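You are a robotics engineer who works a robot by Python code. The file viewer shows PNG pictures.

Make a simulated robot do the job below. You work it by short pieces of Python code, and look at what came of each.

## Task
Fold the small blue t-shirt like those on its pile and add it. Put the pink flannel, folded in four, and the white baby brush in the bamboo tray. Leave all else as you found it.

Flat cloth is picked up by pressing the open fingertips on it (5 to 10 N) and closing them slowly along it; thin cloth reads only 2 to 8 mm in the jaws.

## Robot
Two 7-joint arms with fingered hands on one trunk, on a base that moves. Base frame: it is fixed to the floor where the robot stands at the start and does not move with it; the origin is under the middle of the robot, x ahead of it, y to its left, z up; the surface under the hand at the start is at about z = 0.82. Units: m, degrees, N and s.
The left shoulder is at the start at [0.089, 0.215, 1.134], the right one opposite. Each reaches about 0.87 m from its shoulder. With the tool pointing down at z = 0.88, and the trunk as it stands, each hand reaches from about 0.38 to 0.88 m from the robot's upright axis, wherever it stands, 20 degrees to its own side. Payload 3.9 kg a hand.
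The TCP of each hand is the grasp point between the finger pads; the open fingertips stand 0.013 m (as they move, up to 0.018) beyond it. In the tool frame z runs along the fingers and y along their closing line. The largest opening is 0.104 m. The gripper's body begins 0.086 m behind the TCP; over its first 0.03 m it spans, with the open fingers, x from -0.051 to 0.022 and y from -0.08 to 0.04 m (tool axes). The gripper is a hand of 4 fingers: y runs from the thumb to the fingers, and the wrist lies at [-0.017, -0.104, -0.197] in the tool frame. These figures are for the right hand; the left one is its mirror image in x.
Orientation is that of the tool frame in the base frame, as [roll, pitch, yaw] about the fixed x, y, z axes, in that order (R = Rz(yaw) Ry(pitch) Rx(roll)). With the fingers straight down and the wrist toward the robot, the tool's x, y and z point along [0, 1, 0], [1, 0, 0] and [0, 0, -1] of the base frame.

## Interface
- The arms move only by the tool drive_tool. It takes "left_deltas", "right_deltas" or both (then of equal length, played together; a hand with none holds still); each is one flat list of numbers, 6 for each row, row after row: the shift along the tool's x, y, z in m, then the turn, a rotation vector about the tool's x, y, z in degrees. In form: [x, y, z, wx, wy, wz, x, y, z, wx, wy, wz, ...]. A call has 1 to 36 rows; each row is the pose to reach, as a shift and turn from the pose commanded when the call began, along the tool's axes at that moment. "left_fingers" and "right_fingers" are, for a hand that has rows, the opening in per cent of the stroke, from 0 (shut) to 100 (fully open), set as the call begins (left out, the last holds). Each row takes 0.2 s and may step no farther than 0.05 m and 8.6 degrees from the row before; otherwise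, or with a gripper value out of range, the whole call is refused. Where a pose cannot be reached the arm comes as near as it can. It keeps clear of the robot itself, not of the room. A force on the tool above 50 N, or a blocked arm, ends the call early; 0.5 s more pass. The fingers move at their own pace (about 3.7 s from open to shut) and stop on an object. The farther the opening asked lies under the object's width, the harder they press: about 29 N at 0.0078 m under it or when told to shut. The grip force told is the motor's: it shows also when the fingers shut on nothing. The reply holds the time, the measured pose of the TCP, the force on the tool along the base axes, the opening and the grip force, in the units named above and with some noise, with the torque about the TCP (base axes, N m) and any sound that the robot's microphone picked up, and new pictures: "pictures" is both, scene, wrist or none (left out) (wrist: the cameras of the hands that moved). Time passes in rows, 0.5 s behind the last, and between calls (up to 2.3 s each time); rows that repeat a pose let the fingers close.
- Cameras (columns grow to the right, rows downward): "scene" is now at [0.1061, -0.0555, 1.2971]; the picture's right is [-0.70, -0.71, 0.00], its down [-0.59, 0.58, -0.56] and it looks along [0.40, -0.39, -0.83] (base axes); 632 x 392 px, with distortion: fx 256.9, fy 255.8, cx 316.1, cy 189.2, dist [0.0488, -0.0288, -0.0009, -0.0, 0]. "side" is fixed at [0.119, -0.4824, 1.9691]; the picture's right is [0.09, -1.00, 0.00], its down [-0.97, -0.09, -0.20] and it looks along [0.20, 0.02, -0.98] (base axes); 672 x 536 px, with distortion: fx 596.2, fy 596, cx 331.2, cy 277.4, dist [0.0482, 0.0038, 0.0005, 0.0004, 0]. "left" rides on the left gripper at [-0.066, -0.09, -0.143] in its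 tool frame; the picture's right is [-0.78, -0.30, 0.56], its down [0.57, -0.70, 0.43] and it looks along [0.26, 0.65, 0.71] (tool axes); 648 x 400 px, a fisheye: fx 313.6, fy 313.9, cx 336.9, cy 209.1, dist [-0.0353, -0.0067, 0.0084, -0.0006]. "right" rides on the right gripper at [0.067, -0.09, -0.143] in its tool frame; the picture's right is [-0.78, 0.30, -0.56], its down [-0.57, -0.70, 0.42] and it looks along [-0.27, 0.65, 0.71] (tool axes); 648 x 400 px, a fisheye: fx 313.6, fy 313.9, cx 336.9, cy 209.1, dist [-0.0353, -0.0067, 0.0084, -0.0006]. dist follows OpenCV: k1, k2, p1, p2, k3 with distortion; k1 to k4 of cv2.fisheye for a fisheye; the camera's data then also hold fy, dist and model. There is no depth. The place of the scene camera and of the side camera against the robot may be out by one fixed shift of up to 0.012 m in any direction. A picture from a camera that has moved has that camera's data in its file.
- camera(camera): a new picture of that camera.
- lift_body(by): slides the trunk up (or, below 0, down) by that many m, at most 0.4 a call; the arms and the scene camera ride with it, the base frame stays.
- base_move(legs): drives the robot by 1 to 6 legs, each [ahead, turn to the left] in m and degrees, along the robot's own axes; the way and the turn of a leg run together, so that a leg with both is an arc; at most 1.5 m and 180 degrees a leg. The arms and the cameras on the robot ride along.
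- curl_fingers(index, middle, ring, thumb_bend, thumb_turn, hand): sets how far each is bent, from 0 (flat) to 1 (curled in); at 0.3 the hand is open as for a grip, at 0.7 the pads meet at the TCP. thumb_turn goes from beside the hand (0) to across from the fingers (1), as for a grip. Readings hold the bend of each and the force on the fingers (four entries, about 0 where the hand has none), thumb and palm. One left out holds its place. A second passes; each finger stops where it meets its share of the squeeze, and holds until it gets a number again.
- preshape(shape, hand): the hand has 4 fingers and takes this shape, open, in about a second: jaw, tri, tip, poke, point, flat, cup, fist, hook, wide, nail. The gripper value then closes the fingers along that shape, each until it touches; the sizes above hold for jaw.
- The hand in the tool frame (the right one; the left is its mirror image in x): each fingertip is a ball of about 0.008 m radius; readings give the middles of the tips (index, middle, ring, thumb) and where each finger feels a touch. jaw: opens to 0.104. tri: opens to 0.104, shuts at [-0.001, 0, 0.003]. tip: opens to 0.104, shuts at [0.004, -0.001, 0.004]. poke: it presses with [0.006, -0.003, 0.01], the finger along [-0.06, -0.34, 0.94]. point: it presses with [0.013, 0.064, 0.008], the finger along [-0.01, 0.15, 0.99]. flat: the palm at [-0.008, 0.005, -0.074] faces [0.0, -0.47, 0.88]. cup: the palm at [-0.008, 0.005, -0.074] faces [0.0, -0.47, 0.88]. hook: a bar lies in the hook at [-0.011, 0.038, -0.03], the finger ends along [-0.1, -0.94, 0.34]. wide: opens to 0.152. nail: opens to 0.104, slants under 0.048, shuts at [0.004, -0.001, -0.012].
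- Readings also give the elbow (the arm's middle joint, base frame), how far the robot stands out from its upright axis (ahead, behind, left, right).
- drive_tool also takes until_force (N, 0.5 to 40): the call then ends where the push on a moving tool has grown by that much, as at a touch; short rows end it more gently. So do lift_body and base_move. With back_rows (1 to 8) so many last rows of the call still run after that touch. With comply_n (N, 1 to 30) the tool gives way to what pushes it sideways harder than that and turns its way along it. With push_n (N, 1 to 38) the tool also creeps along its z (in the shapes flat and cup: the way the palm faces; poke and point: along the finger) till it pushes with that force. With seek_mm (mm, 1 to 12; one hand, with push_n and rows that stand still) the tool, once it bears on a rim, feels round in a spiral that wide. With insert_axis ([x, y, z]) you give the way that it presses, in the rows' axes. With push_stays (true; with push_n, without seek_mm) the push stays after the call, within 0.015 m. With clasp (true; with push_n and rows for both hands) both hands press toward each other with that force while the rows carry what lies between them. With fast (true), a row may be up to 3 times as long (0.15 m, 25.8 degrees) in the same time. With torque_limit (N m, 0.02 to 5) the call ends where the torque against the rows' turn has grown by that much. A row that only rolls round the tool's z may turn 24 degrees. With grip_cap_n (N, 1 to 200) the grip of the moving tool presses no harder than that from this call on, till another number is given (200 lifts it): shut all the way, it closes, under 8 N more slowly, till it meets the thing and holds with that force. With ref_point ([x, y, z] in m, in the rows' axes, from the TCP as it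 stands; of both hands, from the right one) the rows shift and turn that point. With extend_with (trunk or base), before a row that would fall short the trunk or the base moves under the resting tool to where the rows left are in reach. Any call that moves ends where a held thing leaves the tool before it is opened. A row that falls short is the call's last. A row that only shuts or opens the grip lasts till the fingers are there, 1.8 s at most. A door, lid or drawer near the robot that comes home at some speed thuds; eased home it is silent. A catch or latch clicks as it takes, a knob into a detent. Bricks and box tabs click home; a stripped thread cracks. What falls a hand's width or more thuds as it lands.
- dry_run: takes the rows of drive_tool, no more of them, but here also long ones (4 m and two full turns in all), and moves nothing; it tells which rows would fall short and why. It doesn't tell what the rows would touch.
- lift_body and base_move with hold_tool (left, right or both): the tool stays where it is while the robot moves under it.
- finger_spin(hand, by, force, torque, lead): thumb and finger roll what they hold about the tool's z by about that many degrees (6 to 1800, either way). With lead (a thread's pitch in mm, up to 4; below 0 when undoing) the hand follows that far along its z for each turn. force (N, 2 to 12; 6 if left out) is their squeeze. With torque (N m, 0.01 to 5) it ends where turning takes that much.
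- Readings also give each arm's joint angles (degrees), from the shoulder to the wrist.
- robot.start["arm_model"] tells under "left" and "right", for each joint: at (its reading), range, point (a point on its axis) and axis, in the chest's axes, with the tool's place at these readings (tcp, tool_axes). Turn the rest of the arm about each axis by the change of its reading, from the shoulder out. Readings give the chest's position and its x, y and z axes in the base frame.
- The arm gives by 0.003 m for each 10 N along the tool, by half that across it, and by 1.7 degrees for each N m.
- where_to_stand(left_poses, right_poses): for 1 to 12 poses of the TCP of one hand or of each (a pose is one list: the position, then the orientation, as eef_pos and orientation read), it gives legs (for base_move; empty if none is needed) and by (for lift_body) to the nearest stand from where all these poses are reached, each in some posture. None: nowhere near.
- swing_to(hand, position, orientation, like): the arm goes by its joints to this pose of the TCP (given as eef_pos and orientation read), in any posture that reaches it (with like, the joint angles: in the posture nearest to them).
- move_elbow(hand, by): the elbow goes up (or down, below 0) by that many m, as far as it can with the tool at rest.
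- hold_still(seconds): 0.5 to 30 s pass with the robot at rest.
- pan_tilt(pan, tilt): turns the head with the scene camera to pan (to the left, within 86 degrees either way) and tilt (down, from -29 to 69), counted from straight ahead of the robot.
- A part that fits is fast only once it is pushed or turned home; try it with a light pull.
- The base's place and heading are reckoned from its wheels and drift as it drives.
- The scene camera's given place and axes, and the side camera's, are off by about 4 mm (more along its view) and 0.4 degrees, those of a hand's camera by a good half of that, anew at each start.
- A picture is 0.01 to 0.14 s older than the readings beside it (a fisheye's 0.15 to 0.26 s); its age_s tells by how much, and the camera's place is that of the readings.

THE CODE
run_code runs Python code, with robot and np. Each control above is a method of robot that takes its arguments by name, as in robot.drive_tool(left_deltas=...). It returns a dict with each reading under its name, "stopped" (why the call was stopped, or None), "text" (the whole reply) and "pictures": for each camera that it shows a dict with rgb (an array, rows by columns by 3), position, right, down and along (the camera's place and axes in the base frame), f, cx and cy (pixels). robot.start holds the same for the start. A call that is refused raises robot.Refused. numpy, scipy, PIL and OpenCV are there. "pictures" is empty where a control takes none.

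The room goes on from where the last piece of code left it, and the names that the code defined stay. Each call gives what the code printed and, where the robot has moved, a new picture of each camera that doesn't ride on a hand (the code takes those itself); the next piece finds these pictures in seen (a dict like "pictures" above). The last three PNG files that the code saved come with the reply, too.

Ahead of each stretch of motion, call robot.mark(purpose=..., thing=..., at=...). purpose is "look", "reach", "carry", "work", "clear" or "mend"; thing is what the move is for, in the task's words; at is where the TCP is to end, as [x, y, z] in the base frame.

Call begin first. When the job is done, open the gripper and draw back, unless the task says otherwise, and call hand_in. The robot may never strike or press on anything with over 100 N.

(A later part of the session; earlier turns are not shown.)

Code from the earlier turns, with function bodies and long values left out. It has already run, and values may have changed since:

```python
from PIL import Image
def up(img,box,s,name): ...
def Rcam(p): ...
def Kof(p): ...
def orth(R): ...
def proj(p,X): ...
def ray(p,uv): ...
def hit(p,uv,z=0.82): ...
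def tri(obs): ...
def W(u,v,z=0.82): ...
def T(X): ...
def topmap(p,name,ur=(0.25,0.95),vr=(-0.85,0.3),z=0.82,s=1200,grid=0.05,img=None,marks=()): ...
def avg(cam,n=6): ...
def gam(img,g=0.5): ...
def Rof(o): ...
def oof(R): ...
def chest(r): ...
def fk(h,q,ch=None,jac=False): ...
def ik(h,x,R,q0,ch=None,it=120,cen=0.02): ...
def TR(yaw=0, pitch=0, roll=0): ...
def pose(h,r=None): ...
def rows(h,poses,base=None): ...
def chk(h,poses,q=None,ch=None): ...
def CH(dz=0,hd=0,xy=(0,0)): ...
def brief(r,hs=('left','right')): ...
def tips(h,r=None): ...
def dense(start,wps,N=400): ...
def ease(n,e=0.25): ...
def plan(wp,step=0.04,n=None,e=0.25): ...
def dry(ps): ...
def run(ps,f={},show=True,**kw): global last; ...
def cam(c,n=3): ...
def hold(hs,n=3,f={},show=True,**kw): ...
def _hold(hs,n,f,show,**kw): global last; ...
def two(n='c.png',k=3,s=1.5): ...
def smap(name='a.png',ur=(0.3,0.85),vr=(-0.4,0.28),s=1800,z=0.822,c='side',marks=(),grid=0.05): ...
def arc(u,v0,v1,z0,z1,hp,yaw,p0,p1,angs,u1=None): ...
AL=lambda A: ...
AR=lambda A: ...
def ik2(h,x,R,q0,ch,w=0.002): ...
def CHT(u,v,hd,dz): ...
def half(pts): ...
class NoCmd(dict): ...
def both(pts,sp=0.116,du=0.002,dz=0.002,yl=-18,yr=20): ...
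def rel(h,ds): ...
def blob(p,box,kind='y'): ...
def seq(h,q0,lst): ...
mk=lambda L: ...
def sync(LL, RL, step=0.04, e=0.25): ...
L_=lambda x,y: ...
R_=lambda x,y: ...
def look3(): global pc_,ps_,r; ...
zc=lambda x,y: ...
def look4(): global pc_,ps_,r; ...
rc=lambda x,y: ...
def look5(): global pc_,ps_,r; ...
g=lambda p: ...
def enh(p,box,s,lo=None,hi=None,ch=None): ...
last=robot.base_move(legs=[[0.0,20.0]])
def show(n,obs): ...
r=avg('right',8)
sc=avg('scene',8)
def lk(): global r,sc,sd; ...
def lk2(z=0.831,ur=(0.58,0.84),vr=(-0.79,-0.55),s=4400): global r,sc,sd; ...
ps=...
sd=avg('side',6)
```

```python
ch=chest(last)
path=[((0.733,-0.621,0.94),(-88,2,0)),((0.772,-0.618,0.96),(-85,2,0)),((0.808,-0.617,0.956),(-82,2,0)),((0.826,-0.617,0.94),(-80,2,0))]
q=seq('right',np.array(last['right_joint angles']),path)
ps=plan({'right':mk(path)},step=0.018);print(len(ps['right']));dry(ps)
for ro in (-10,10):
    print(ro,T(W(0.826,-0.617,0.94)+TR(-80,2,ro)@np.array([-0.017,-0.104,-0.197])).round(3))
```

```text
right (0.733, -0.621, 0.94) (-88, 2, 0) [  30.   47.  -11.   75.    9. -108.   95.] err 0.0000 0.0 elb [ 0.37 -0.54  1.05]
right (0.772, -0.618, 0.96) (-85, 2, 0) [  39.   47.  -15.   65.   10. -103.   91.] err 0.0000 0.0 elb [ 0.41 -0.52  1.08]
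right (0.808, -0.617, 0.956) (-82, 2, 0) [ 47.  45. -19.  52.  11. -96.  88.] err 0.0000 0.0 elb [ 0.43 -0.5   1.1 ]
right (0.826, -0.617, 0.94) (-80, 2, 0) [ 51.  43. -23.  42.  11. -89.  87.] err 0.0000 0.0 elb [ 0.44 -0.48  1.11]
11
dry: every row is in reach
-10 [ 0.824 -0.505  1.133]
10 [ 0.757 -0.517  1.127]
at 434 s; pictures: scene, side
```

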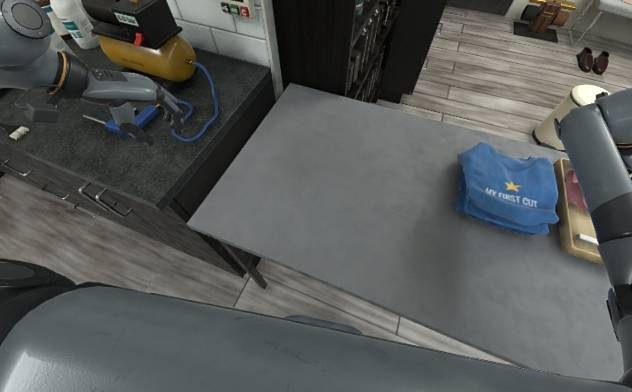

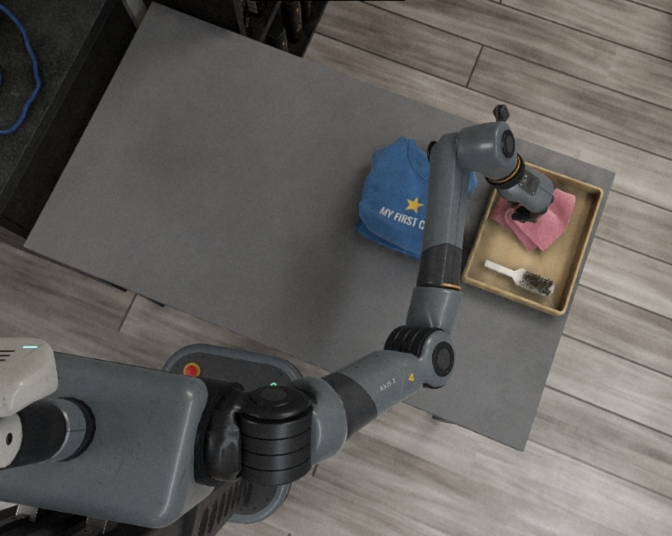

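```python
path=[((0.733,-0.626,0.935),(-88,2,0)),((0.768,-0.63,0.953),(-85,2,0)),((0.802,-0.632,0.952),(-82,2,0))]
ps=plan({'right':mk(path)},step=0.018);run(ps)
def lk3():
    global r,sc,sd
    r=avg('right',8);Image.fromarray(gam(r['rgb'],0.8)).resize((1296,800),Image.BICUBIC).save('a.png')
    sd=avg('side',8);topmap(sd,'b.png',ur=(0.56,0.86),vr=(-0.80,-0.54),s=3600,z=0.833,img=gam(sd['rgb'],0.8),grid=0.02)
    topmap(r,'c.png',ur=(0.58,0.86),vr=(-0.79,-0.55),s=4000,z=0.831,img=g(r),grid=0.02,marks=tips('right'));print(tips('right').round(4))
lk3()
```

```text
t 436.3 stopped: None chest z 1.2046
  right T [ 0.8026 -0.632   0.9524] ori [178.1, 0.2, -9.2] F [0.2, -0.1, 0.0] w 0.0 gf 28.8 ff [0.1, 0.0, 0.1, 0.0, 0.1, 0.0] q [ 46.  46. -19.  52.  12. -95.  88.] elb [ 0.43 -0.51  1.1 ]
   | right joints allow a turn about the tool's z of: [20.0, -120.0]
[[ 0.8102 -0.6341  0.948 ]
 [ 0.7925 -0.6383  0.9479]
 [ 0.7734 -0.6371  0.9514]
 [ 0.7979 -0.6212  0.9495]]
at 437 s; pictures: scene, side, a.png, b.png, c.png
```

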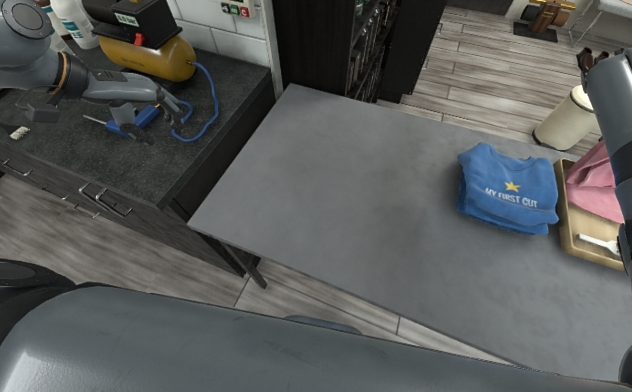

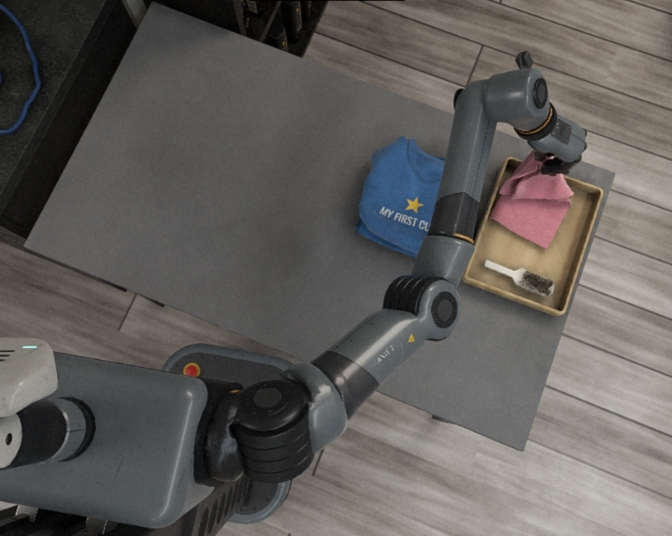

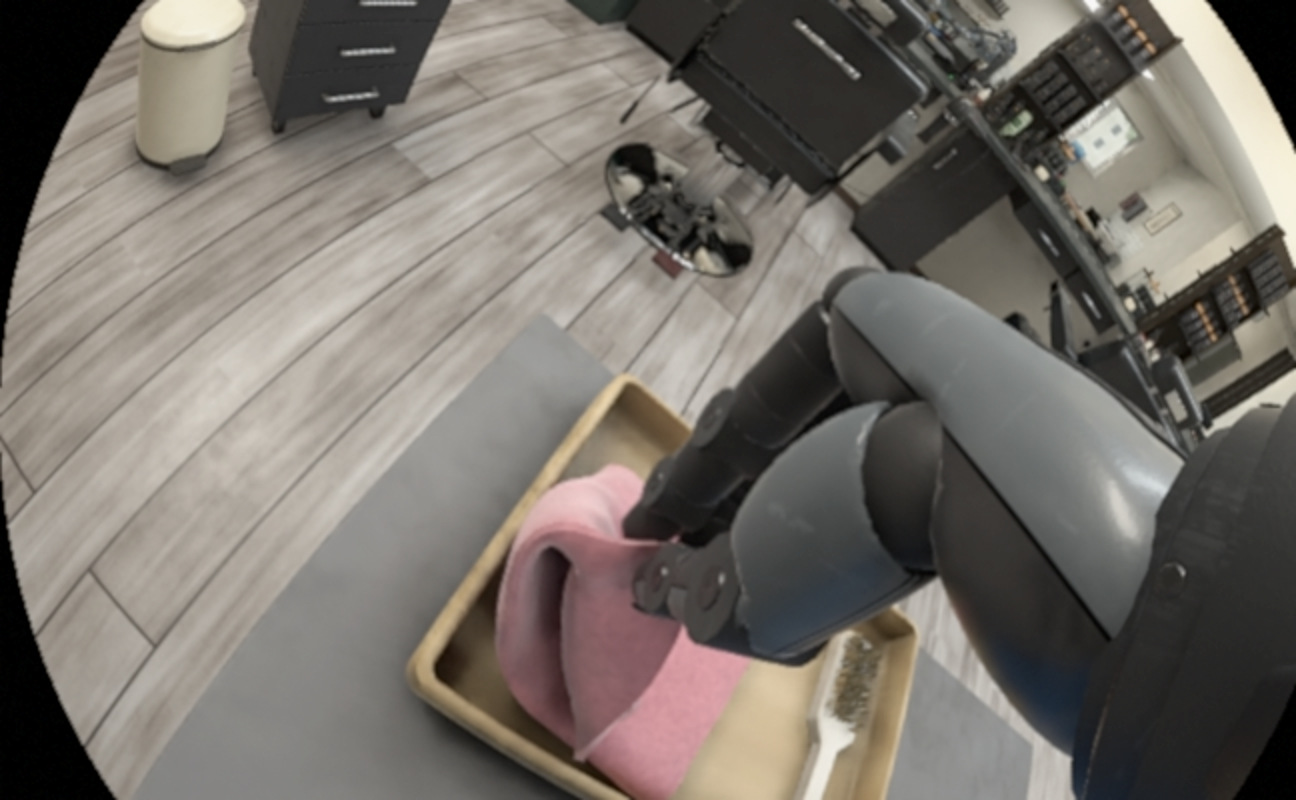

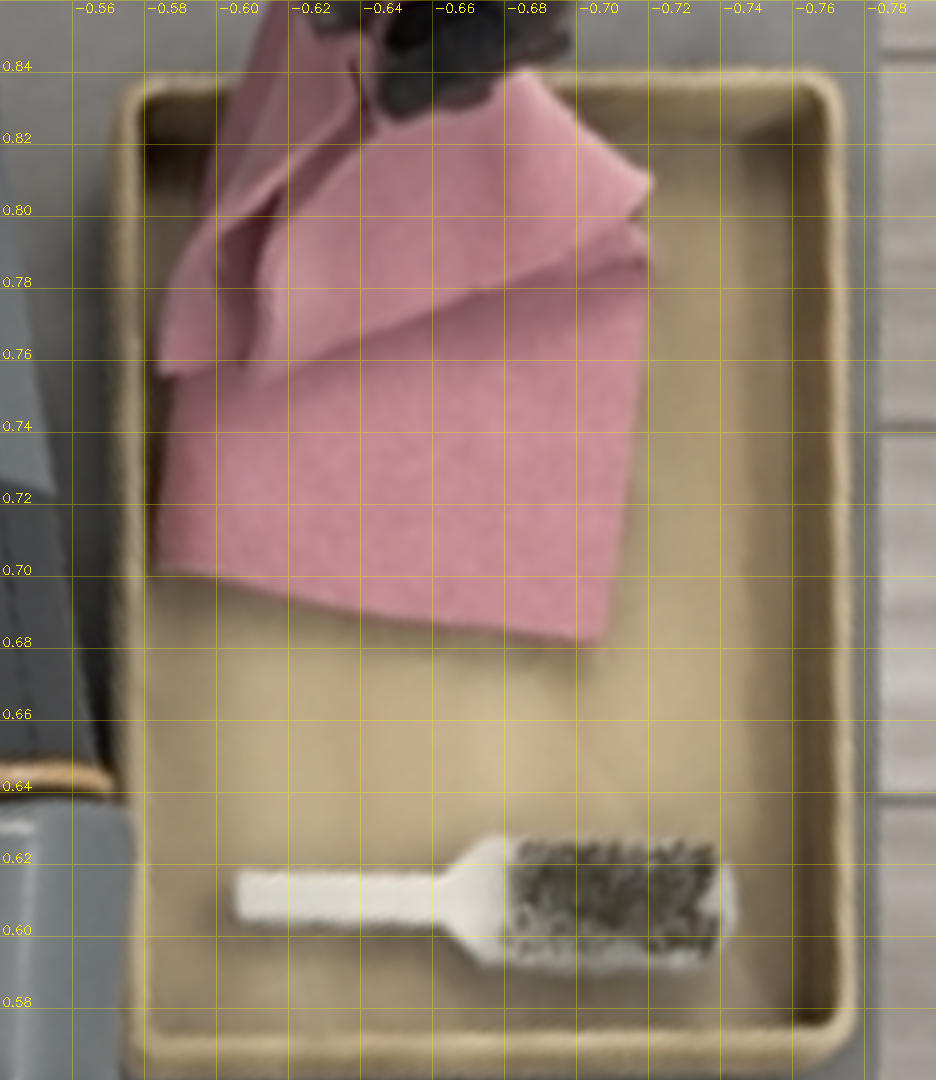

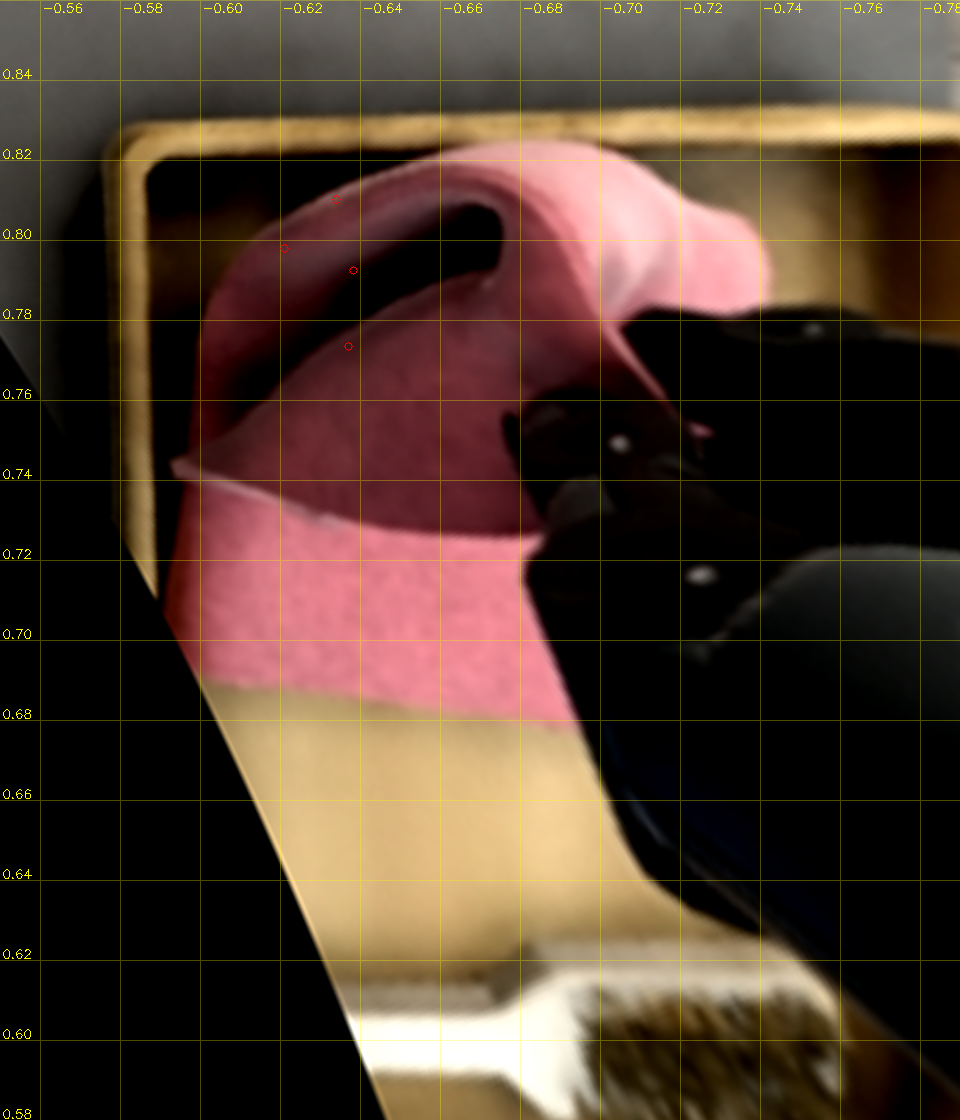

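```python
sc=avg('scene',10);enh(sc,(550,120,632,250),9).save('a.png')
sd=avg('side',10);enh(sd,(480,135,590,260),9).save('b.png')
a=proj(sd,W(0.757,-0.584,0.833)[None])[0];b=proj(sd,W(0.752,-0.61,0.833)[None])[0];print(a,b)
X,e=tri([(sd,a),(r,(290,380))]);print(T(X).round(3),e)
for z in (0.84,0.86,0.88):
    X=hit(sd,b,z);print(z,T(X).round(3),proj(sc,X),proj(r,X))
```

```text
[498.6068 192.4933] [510.2579 199.3316]
[ 0.75  -0.585  0.851] [0.0033, 0.0033]
0.84 [[ 0.749 -0.609  0.84 ]] [[573.0417 186.385 ]] [[295.7311 361.6203]]
0.86 [[ 0.74  -0.606  0.86 ]] [[578.7481 184.3589]] [[313.3144 368.8325]]
0.88 [[ 0.731 -0.602  0.88 ]] [[584.7983 182.1985]] [[333.018  376.3938]]
at 437 s; pictures: a.png, b.png
```

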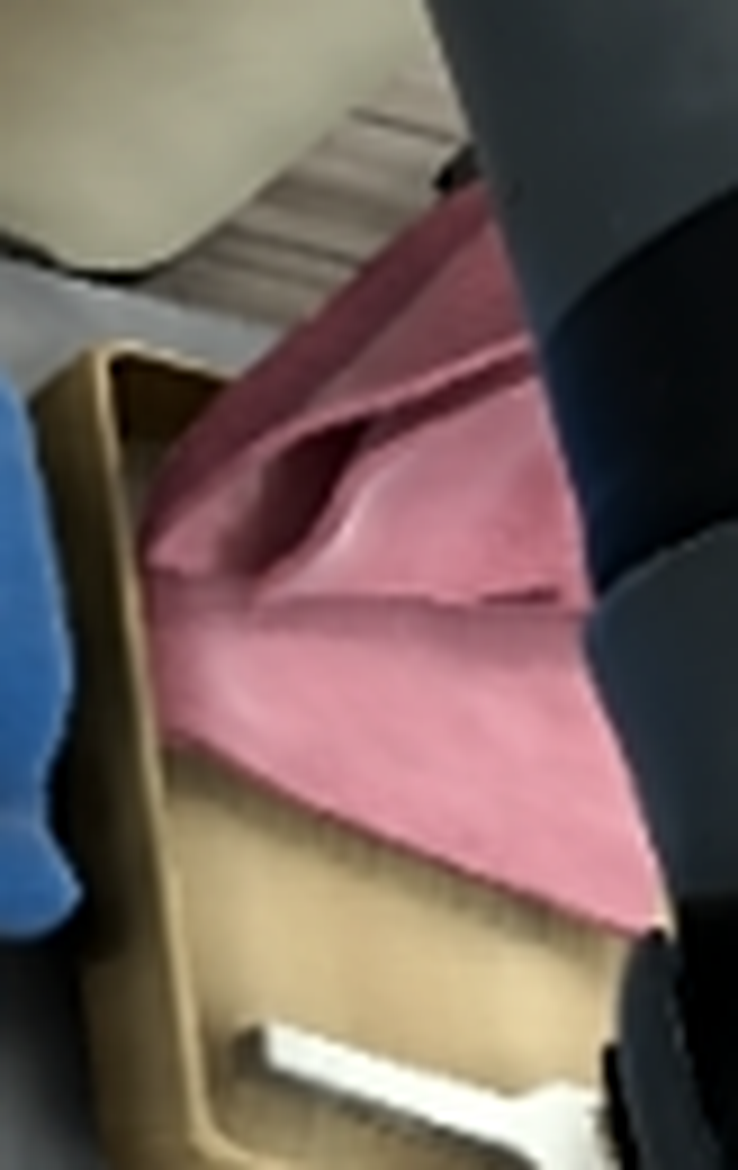

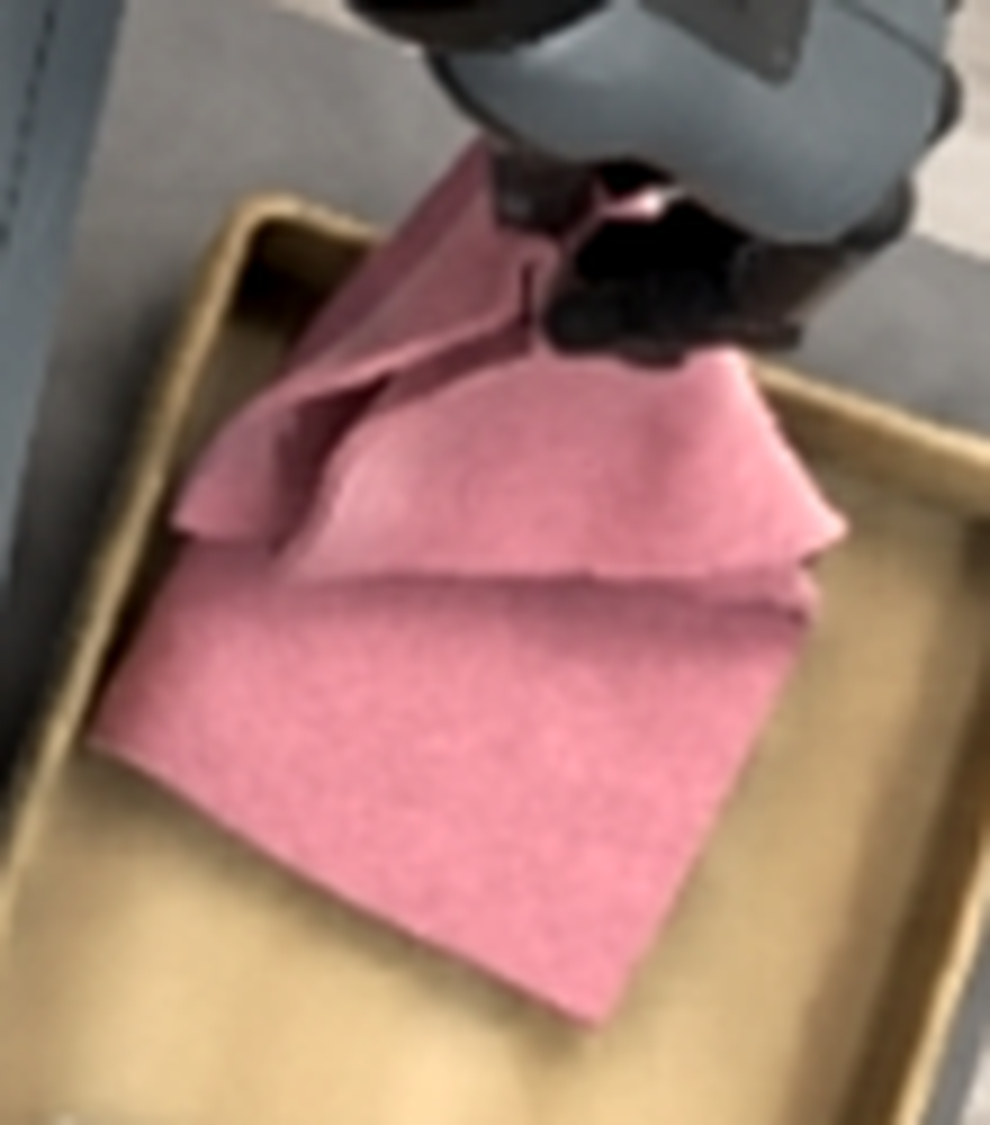

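```python
path=[((0.768,-0.637,0.957),(-72,4,0)),((0.738,-0.653,0.956),(-60,6,0)),((0.722,-0.669,0.952),(-50,8,0))]
ps=plan({'right':mk(path)},step=0.018)
if dry(ps): run(ps)
lk3()
sc=avg('scene',8);enh(sc,(550,120,632,270),8).save('c.png')
```

```text
dry: every row is in reach
t 439.9 stopped: None chest z 1.2032
  right T [ 0.722  -0.6696  0.9521] ori [172.2, 0.1, 23.6] F [0.3, -0.2, 0.4] w 0.0 gf 29.1 ff [0.1, 0.0, 0.0, 0.0, 0.0, 0.0] q [  7.  59.  -1.  94.  19. -80.  68.] elb [ 0.28 -0.62  1.06]
   | right joints allow a turn about the tool's z of: [100.0, -130.0]
[[ 0.7298 -0.6675  0.948 ]
 [ 0.7171 -0.6806  0.9481]
 [ 0.7003 -0.6897  0.9512]
 [ 0.7131 -0.663   0.9492]]
at 440 s; pictures: scene, side, a.png, b.png, c.png
```

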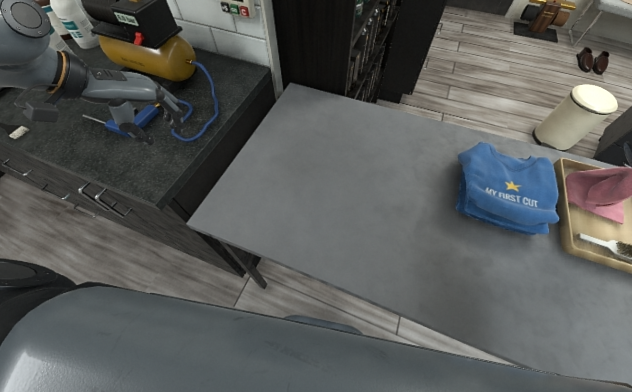

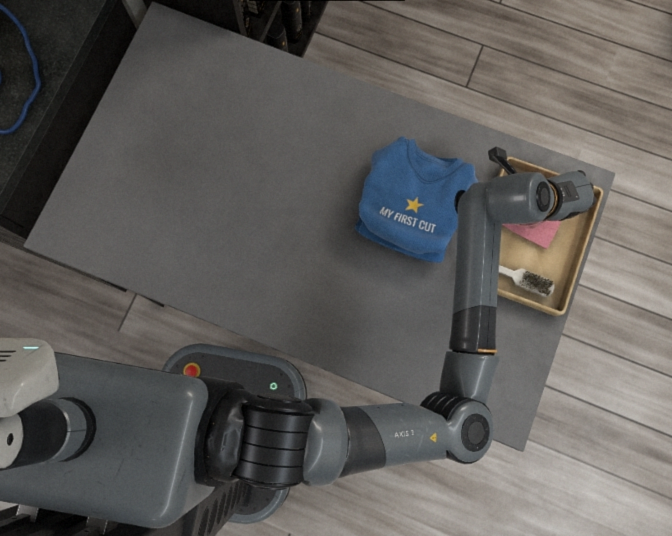

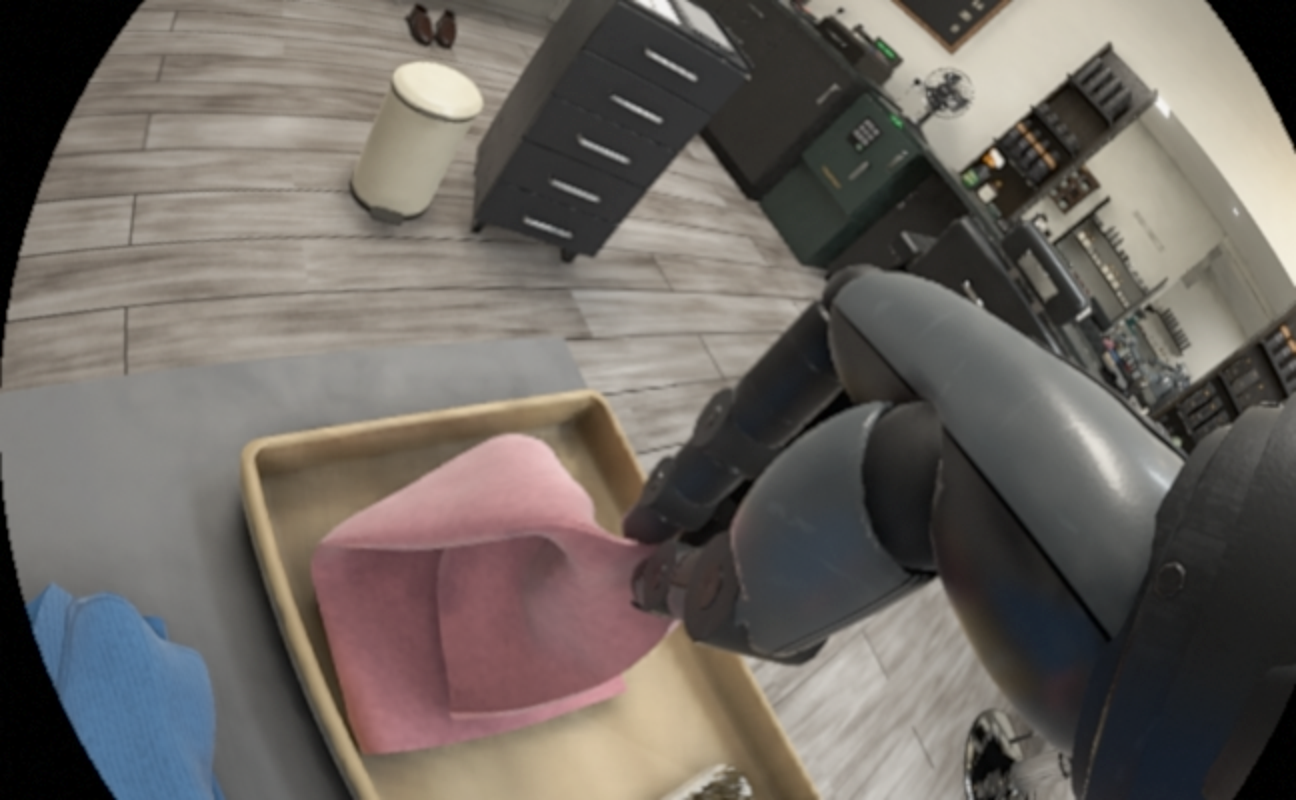

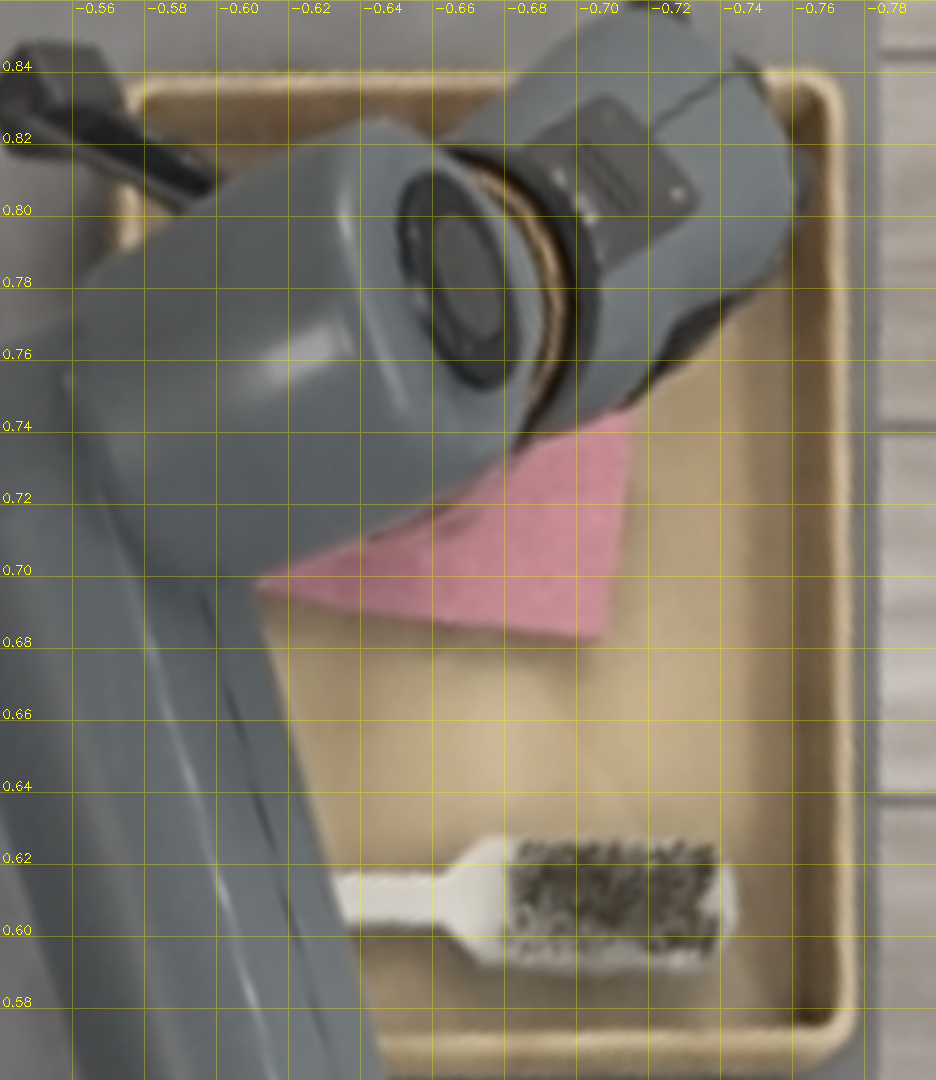

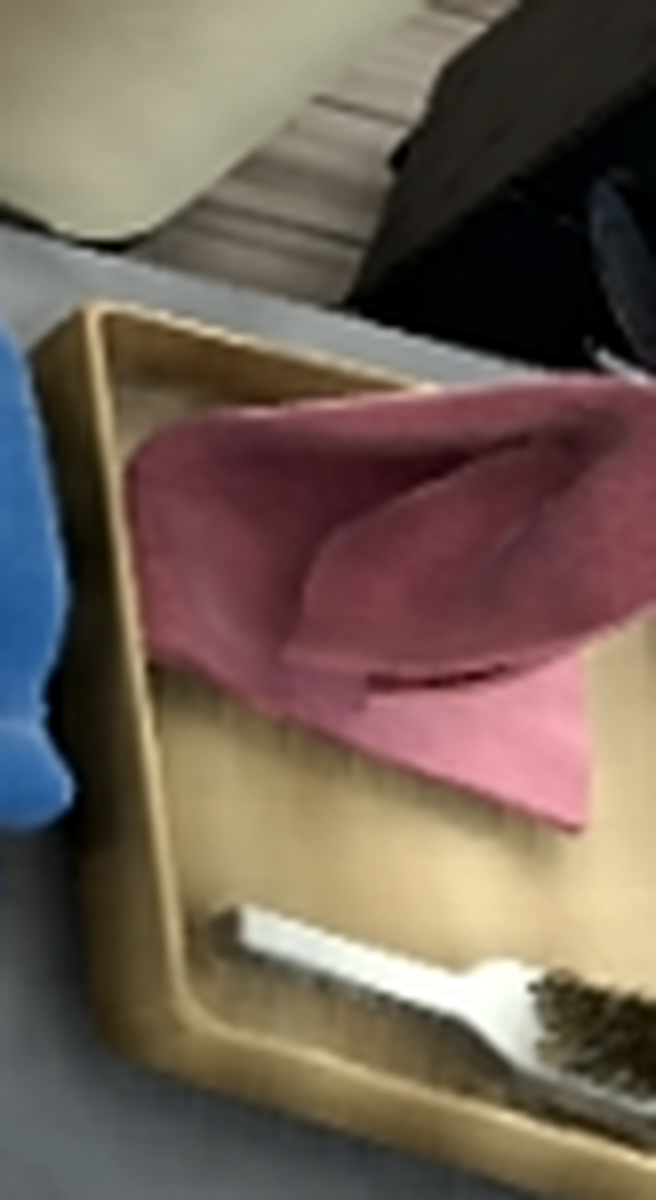

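```python
path=[((0.72,-0.676,0.966),(-56,15,0)),((0.717,-0.686,0.976),(-62,24,0))]
ps=plan({'right':mk(path)},step=0.018)
if dry(ps): run(ps)
lk3()
sc=avg('scene',8);enh(sc,(550,120,632,270),8).save('c.png')
```

```text
dry: every row is in reach
t 441.9 stopped: None chest z 1.2033
  right T [ 0.7172 -0.6856  0.9757] ori [155.7, -0.1, 11.3] F [0.4, -0.6, 1.0] w 0.0 gf 29.6 ff [0.1, 0.0, 0.1, 0.1, 0.0, 0.1] q [  7.  59.  -8.  95.  -1. -86.  85.] elb [ 0.28 -0.61  1.06]
   | right joints allow a turn about the tool's z of: [120.0, -240.0]
[[ 0.7243 -0.6854  0.9726]
 [ 0.7106 -0.6962  0.9733]
 [ 0.6918 -0.7009  0.9751]
 [ 0.7102 -0.679   0.9692]]
at 443 s; pictures: scene, side, a.png, b.png, c.png
```

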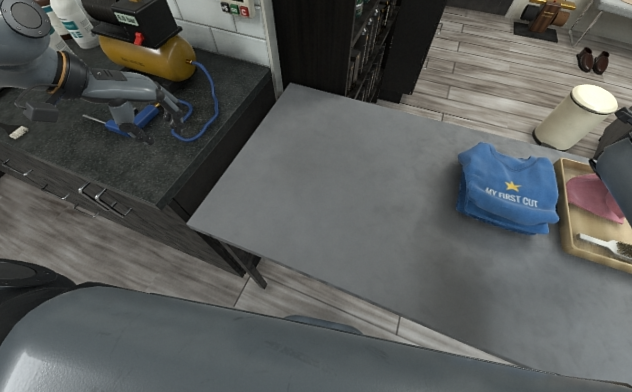

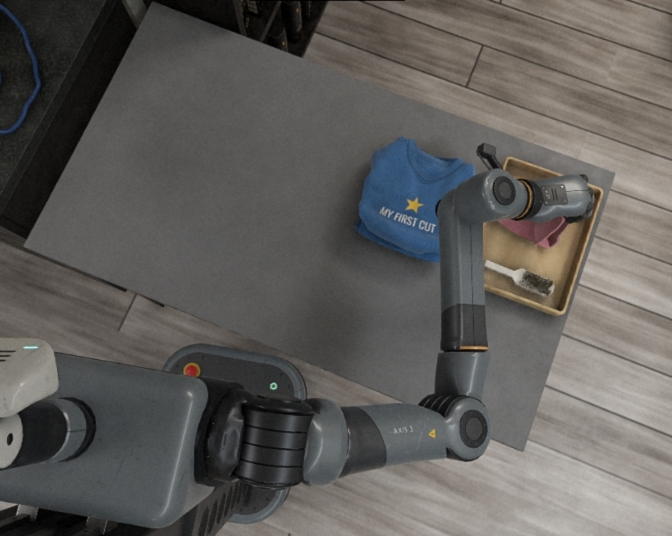

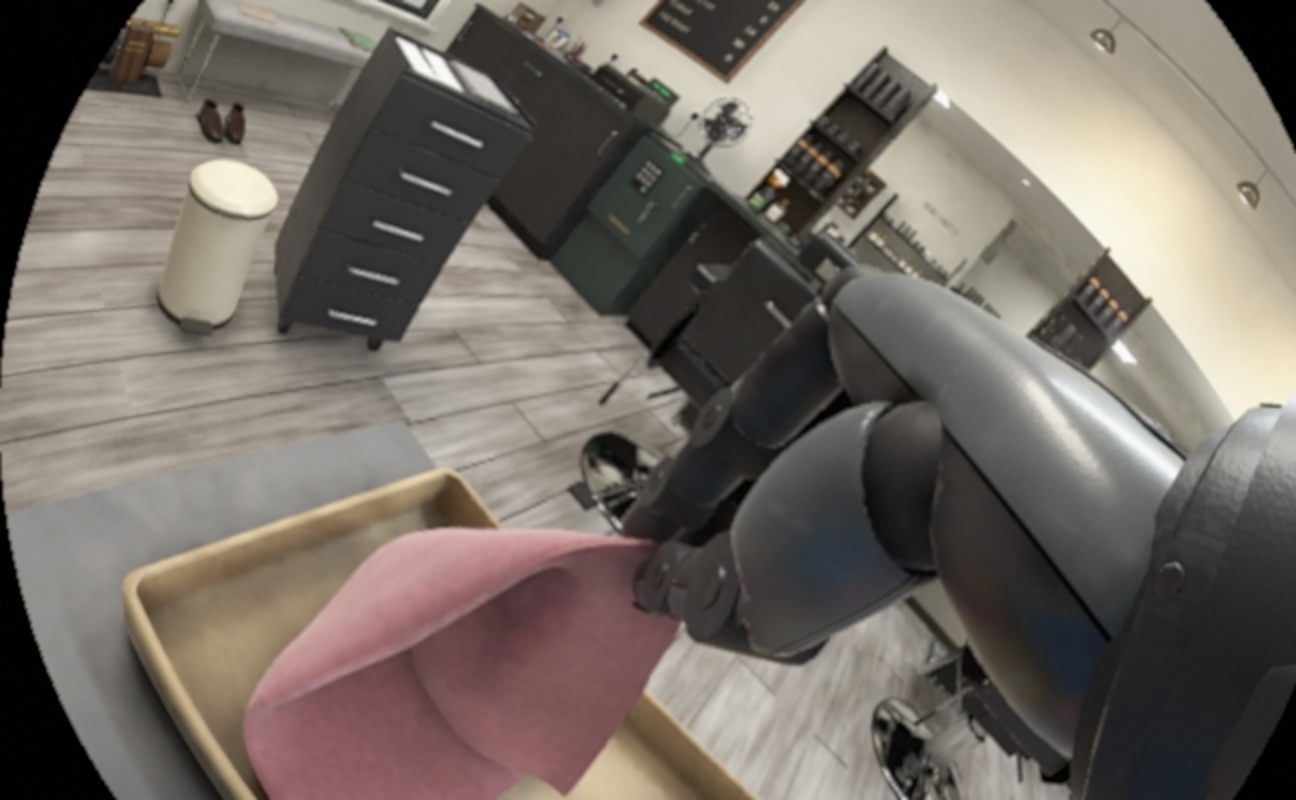

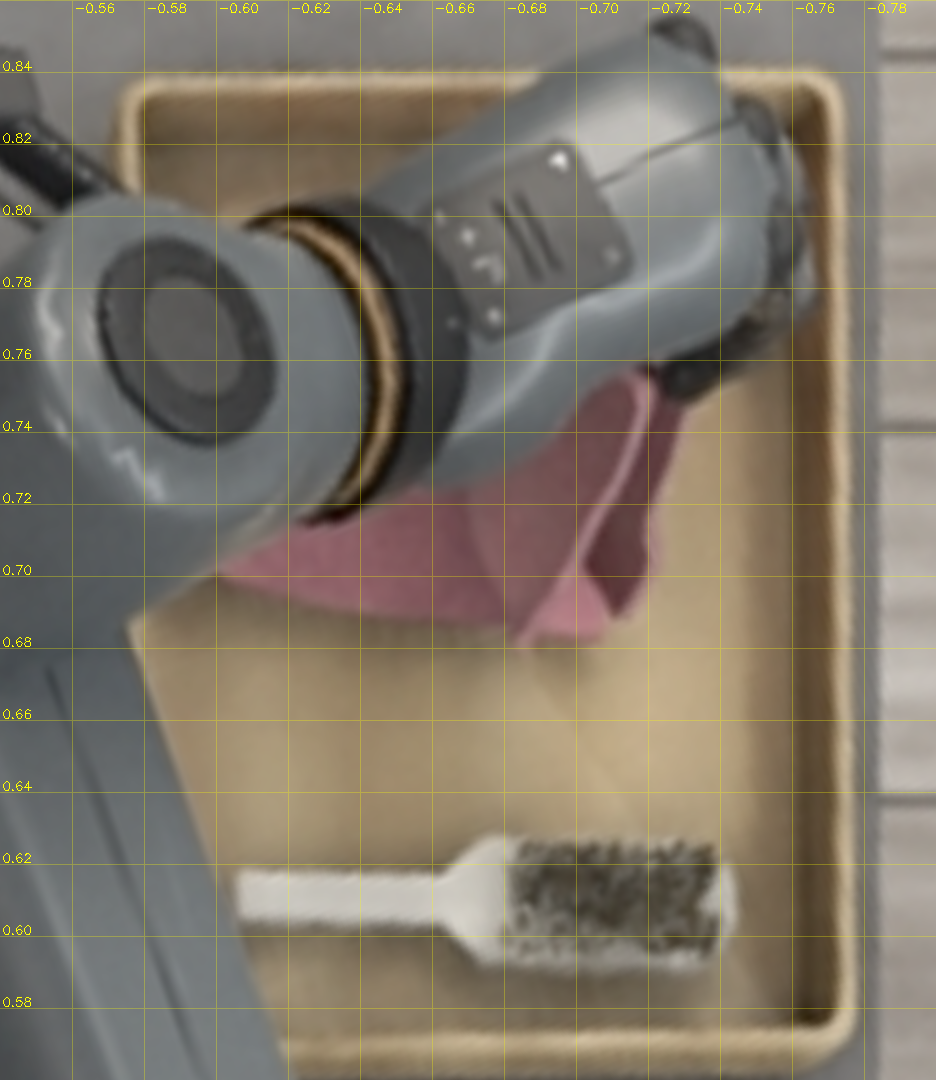

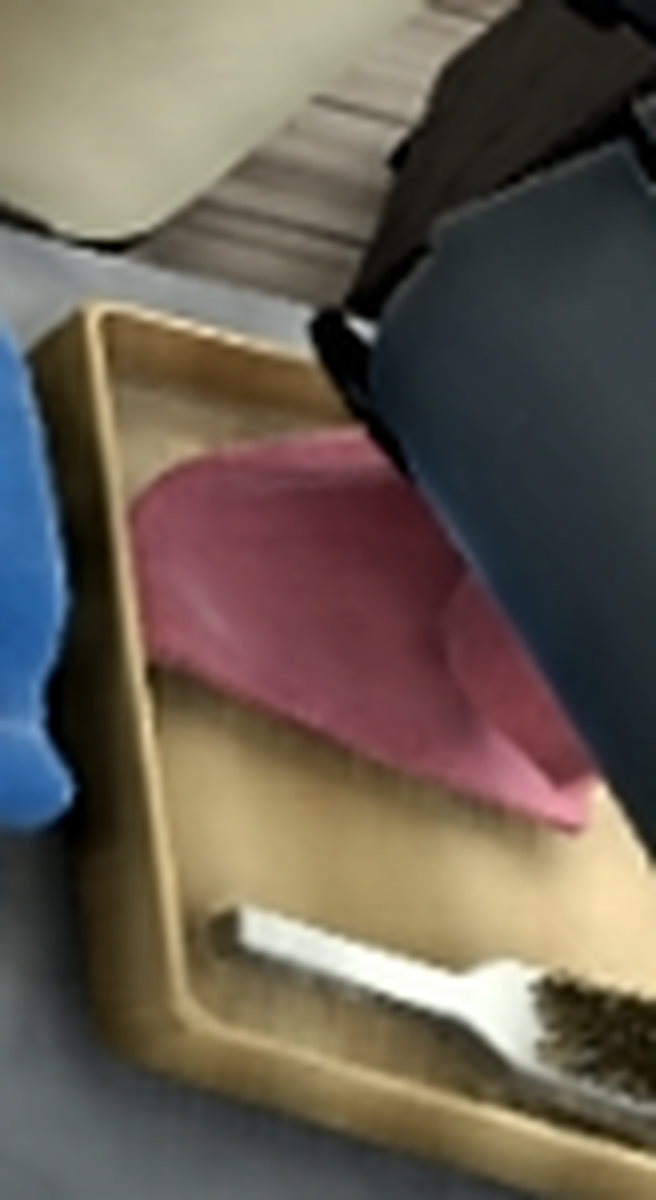

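```python
a=proj(sd,W(0.680,-0.685,0.833)[None])[0]
X,e=tri([(sd,a),(r,(282.5,398)),(sc,(550+560/8,120+790/8))]);print(T(X).round(3),e)
X,e=tri([(sd,a),(r,(282.5,398))]);print(T(X).round(3),e)
b=proj(sd,W(0.72,-0.668,0.833)[None])[0]
X,e=tri([(r,(208,335)),(sc,(550+447/8,120+630/8))]);print('belly',T(X).round(3),e)
X,e=tri([(r,(124,362)),(sc,(550+135/8,120+515/8))]);print('tube bend',T(X).round(3),e)
enh(r,(100,240,360,400),5).save('a.png');enh(sd,(500,200,580,260),14).save('b.png')
```

```text
[ 0.668 -0.679  0.864] [0.001, 0.0002, 0.001]
[ 0.668 -0.678  0.865] [0.0001, 0.0001]
belly [ 0.747 -0.688  0.83 ] [0.0013, 0.0013]
tube bend [ 0.762 -0.603  0.828] [0.001, 0.001]
at 443 s; pictures: a.png, b.png
```

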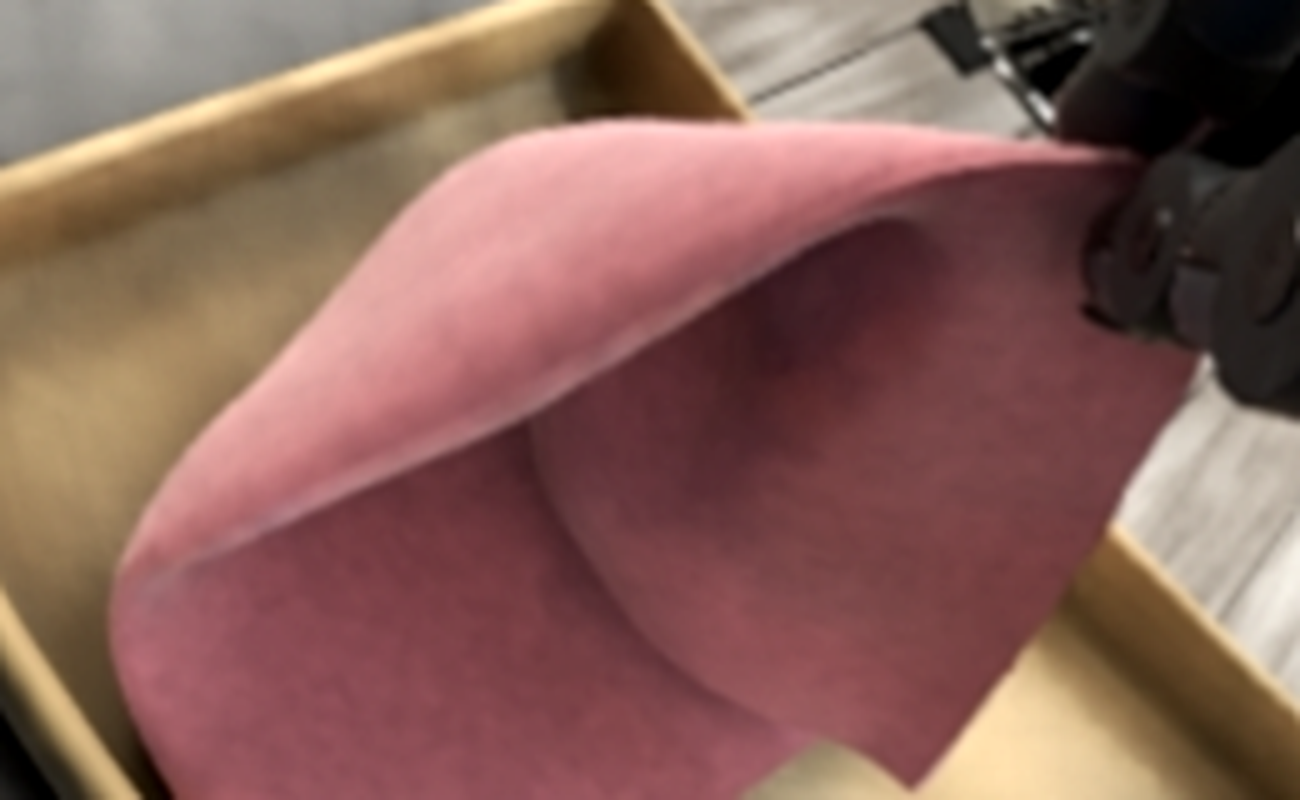

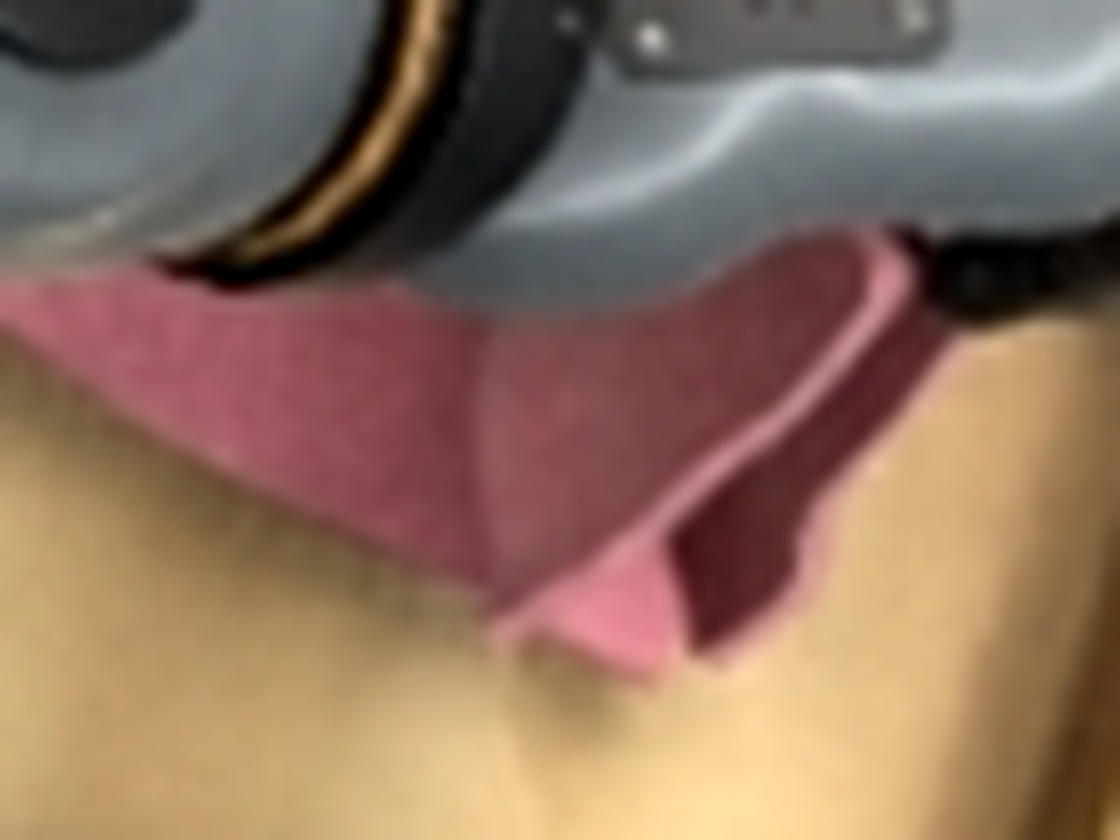

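```python
path=[((0.72,-0.71,0.968),(-62,24,0)),((0.724,-0.708,0.946),(-62,24,0)),((0.733,-0.678,0.93),(-64,22,0)),((0.75,-0.643,0.914),(-70,16,0)),((0.77,-0.62,0.898),(-78,10,0))]
ps=plan({'right':mk(path)},step=0.015,e=0.2)
if dry(ps): run(ps)
lk3()
```

```text
dry: every row is in reach
t 446.3 stopped: None chest z 1.2047
  right T [ 0.7695 -0.6197  0.8982] ori [170.0, -0.3, -4.8] F [0.1, -0.5, 0.3] w 0.0 gf 28.5 ff [0.1, 0.0, 0.1, 0.1, 0.0, 0.0] q [ 31.  43. -17.  67.   1. -94.  92.] elb [ 0.38 -0.52  1.04]
   | right joints allow a turn about the tool's z of: [40.0, -150.0]
[[ 0.7763 -0.6206  0.8945]
 [ 0.7601 -0.6273  0.8943]
 [ 0.7409 -0.6271  0.8972]
 [ 0.7644 -0.6101  0.8941]]
at 446 s; pictures: scene, side, a.png, b.png, c.png
```

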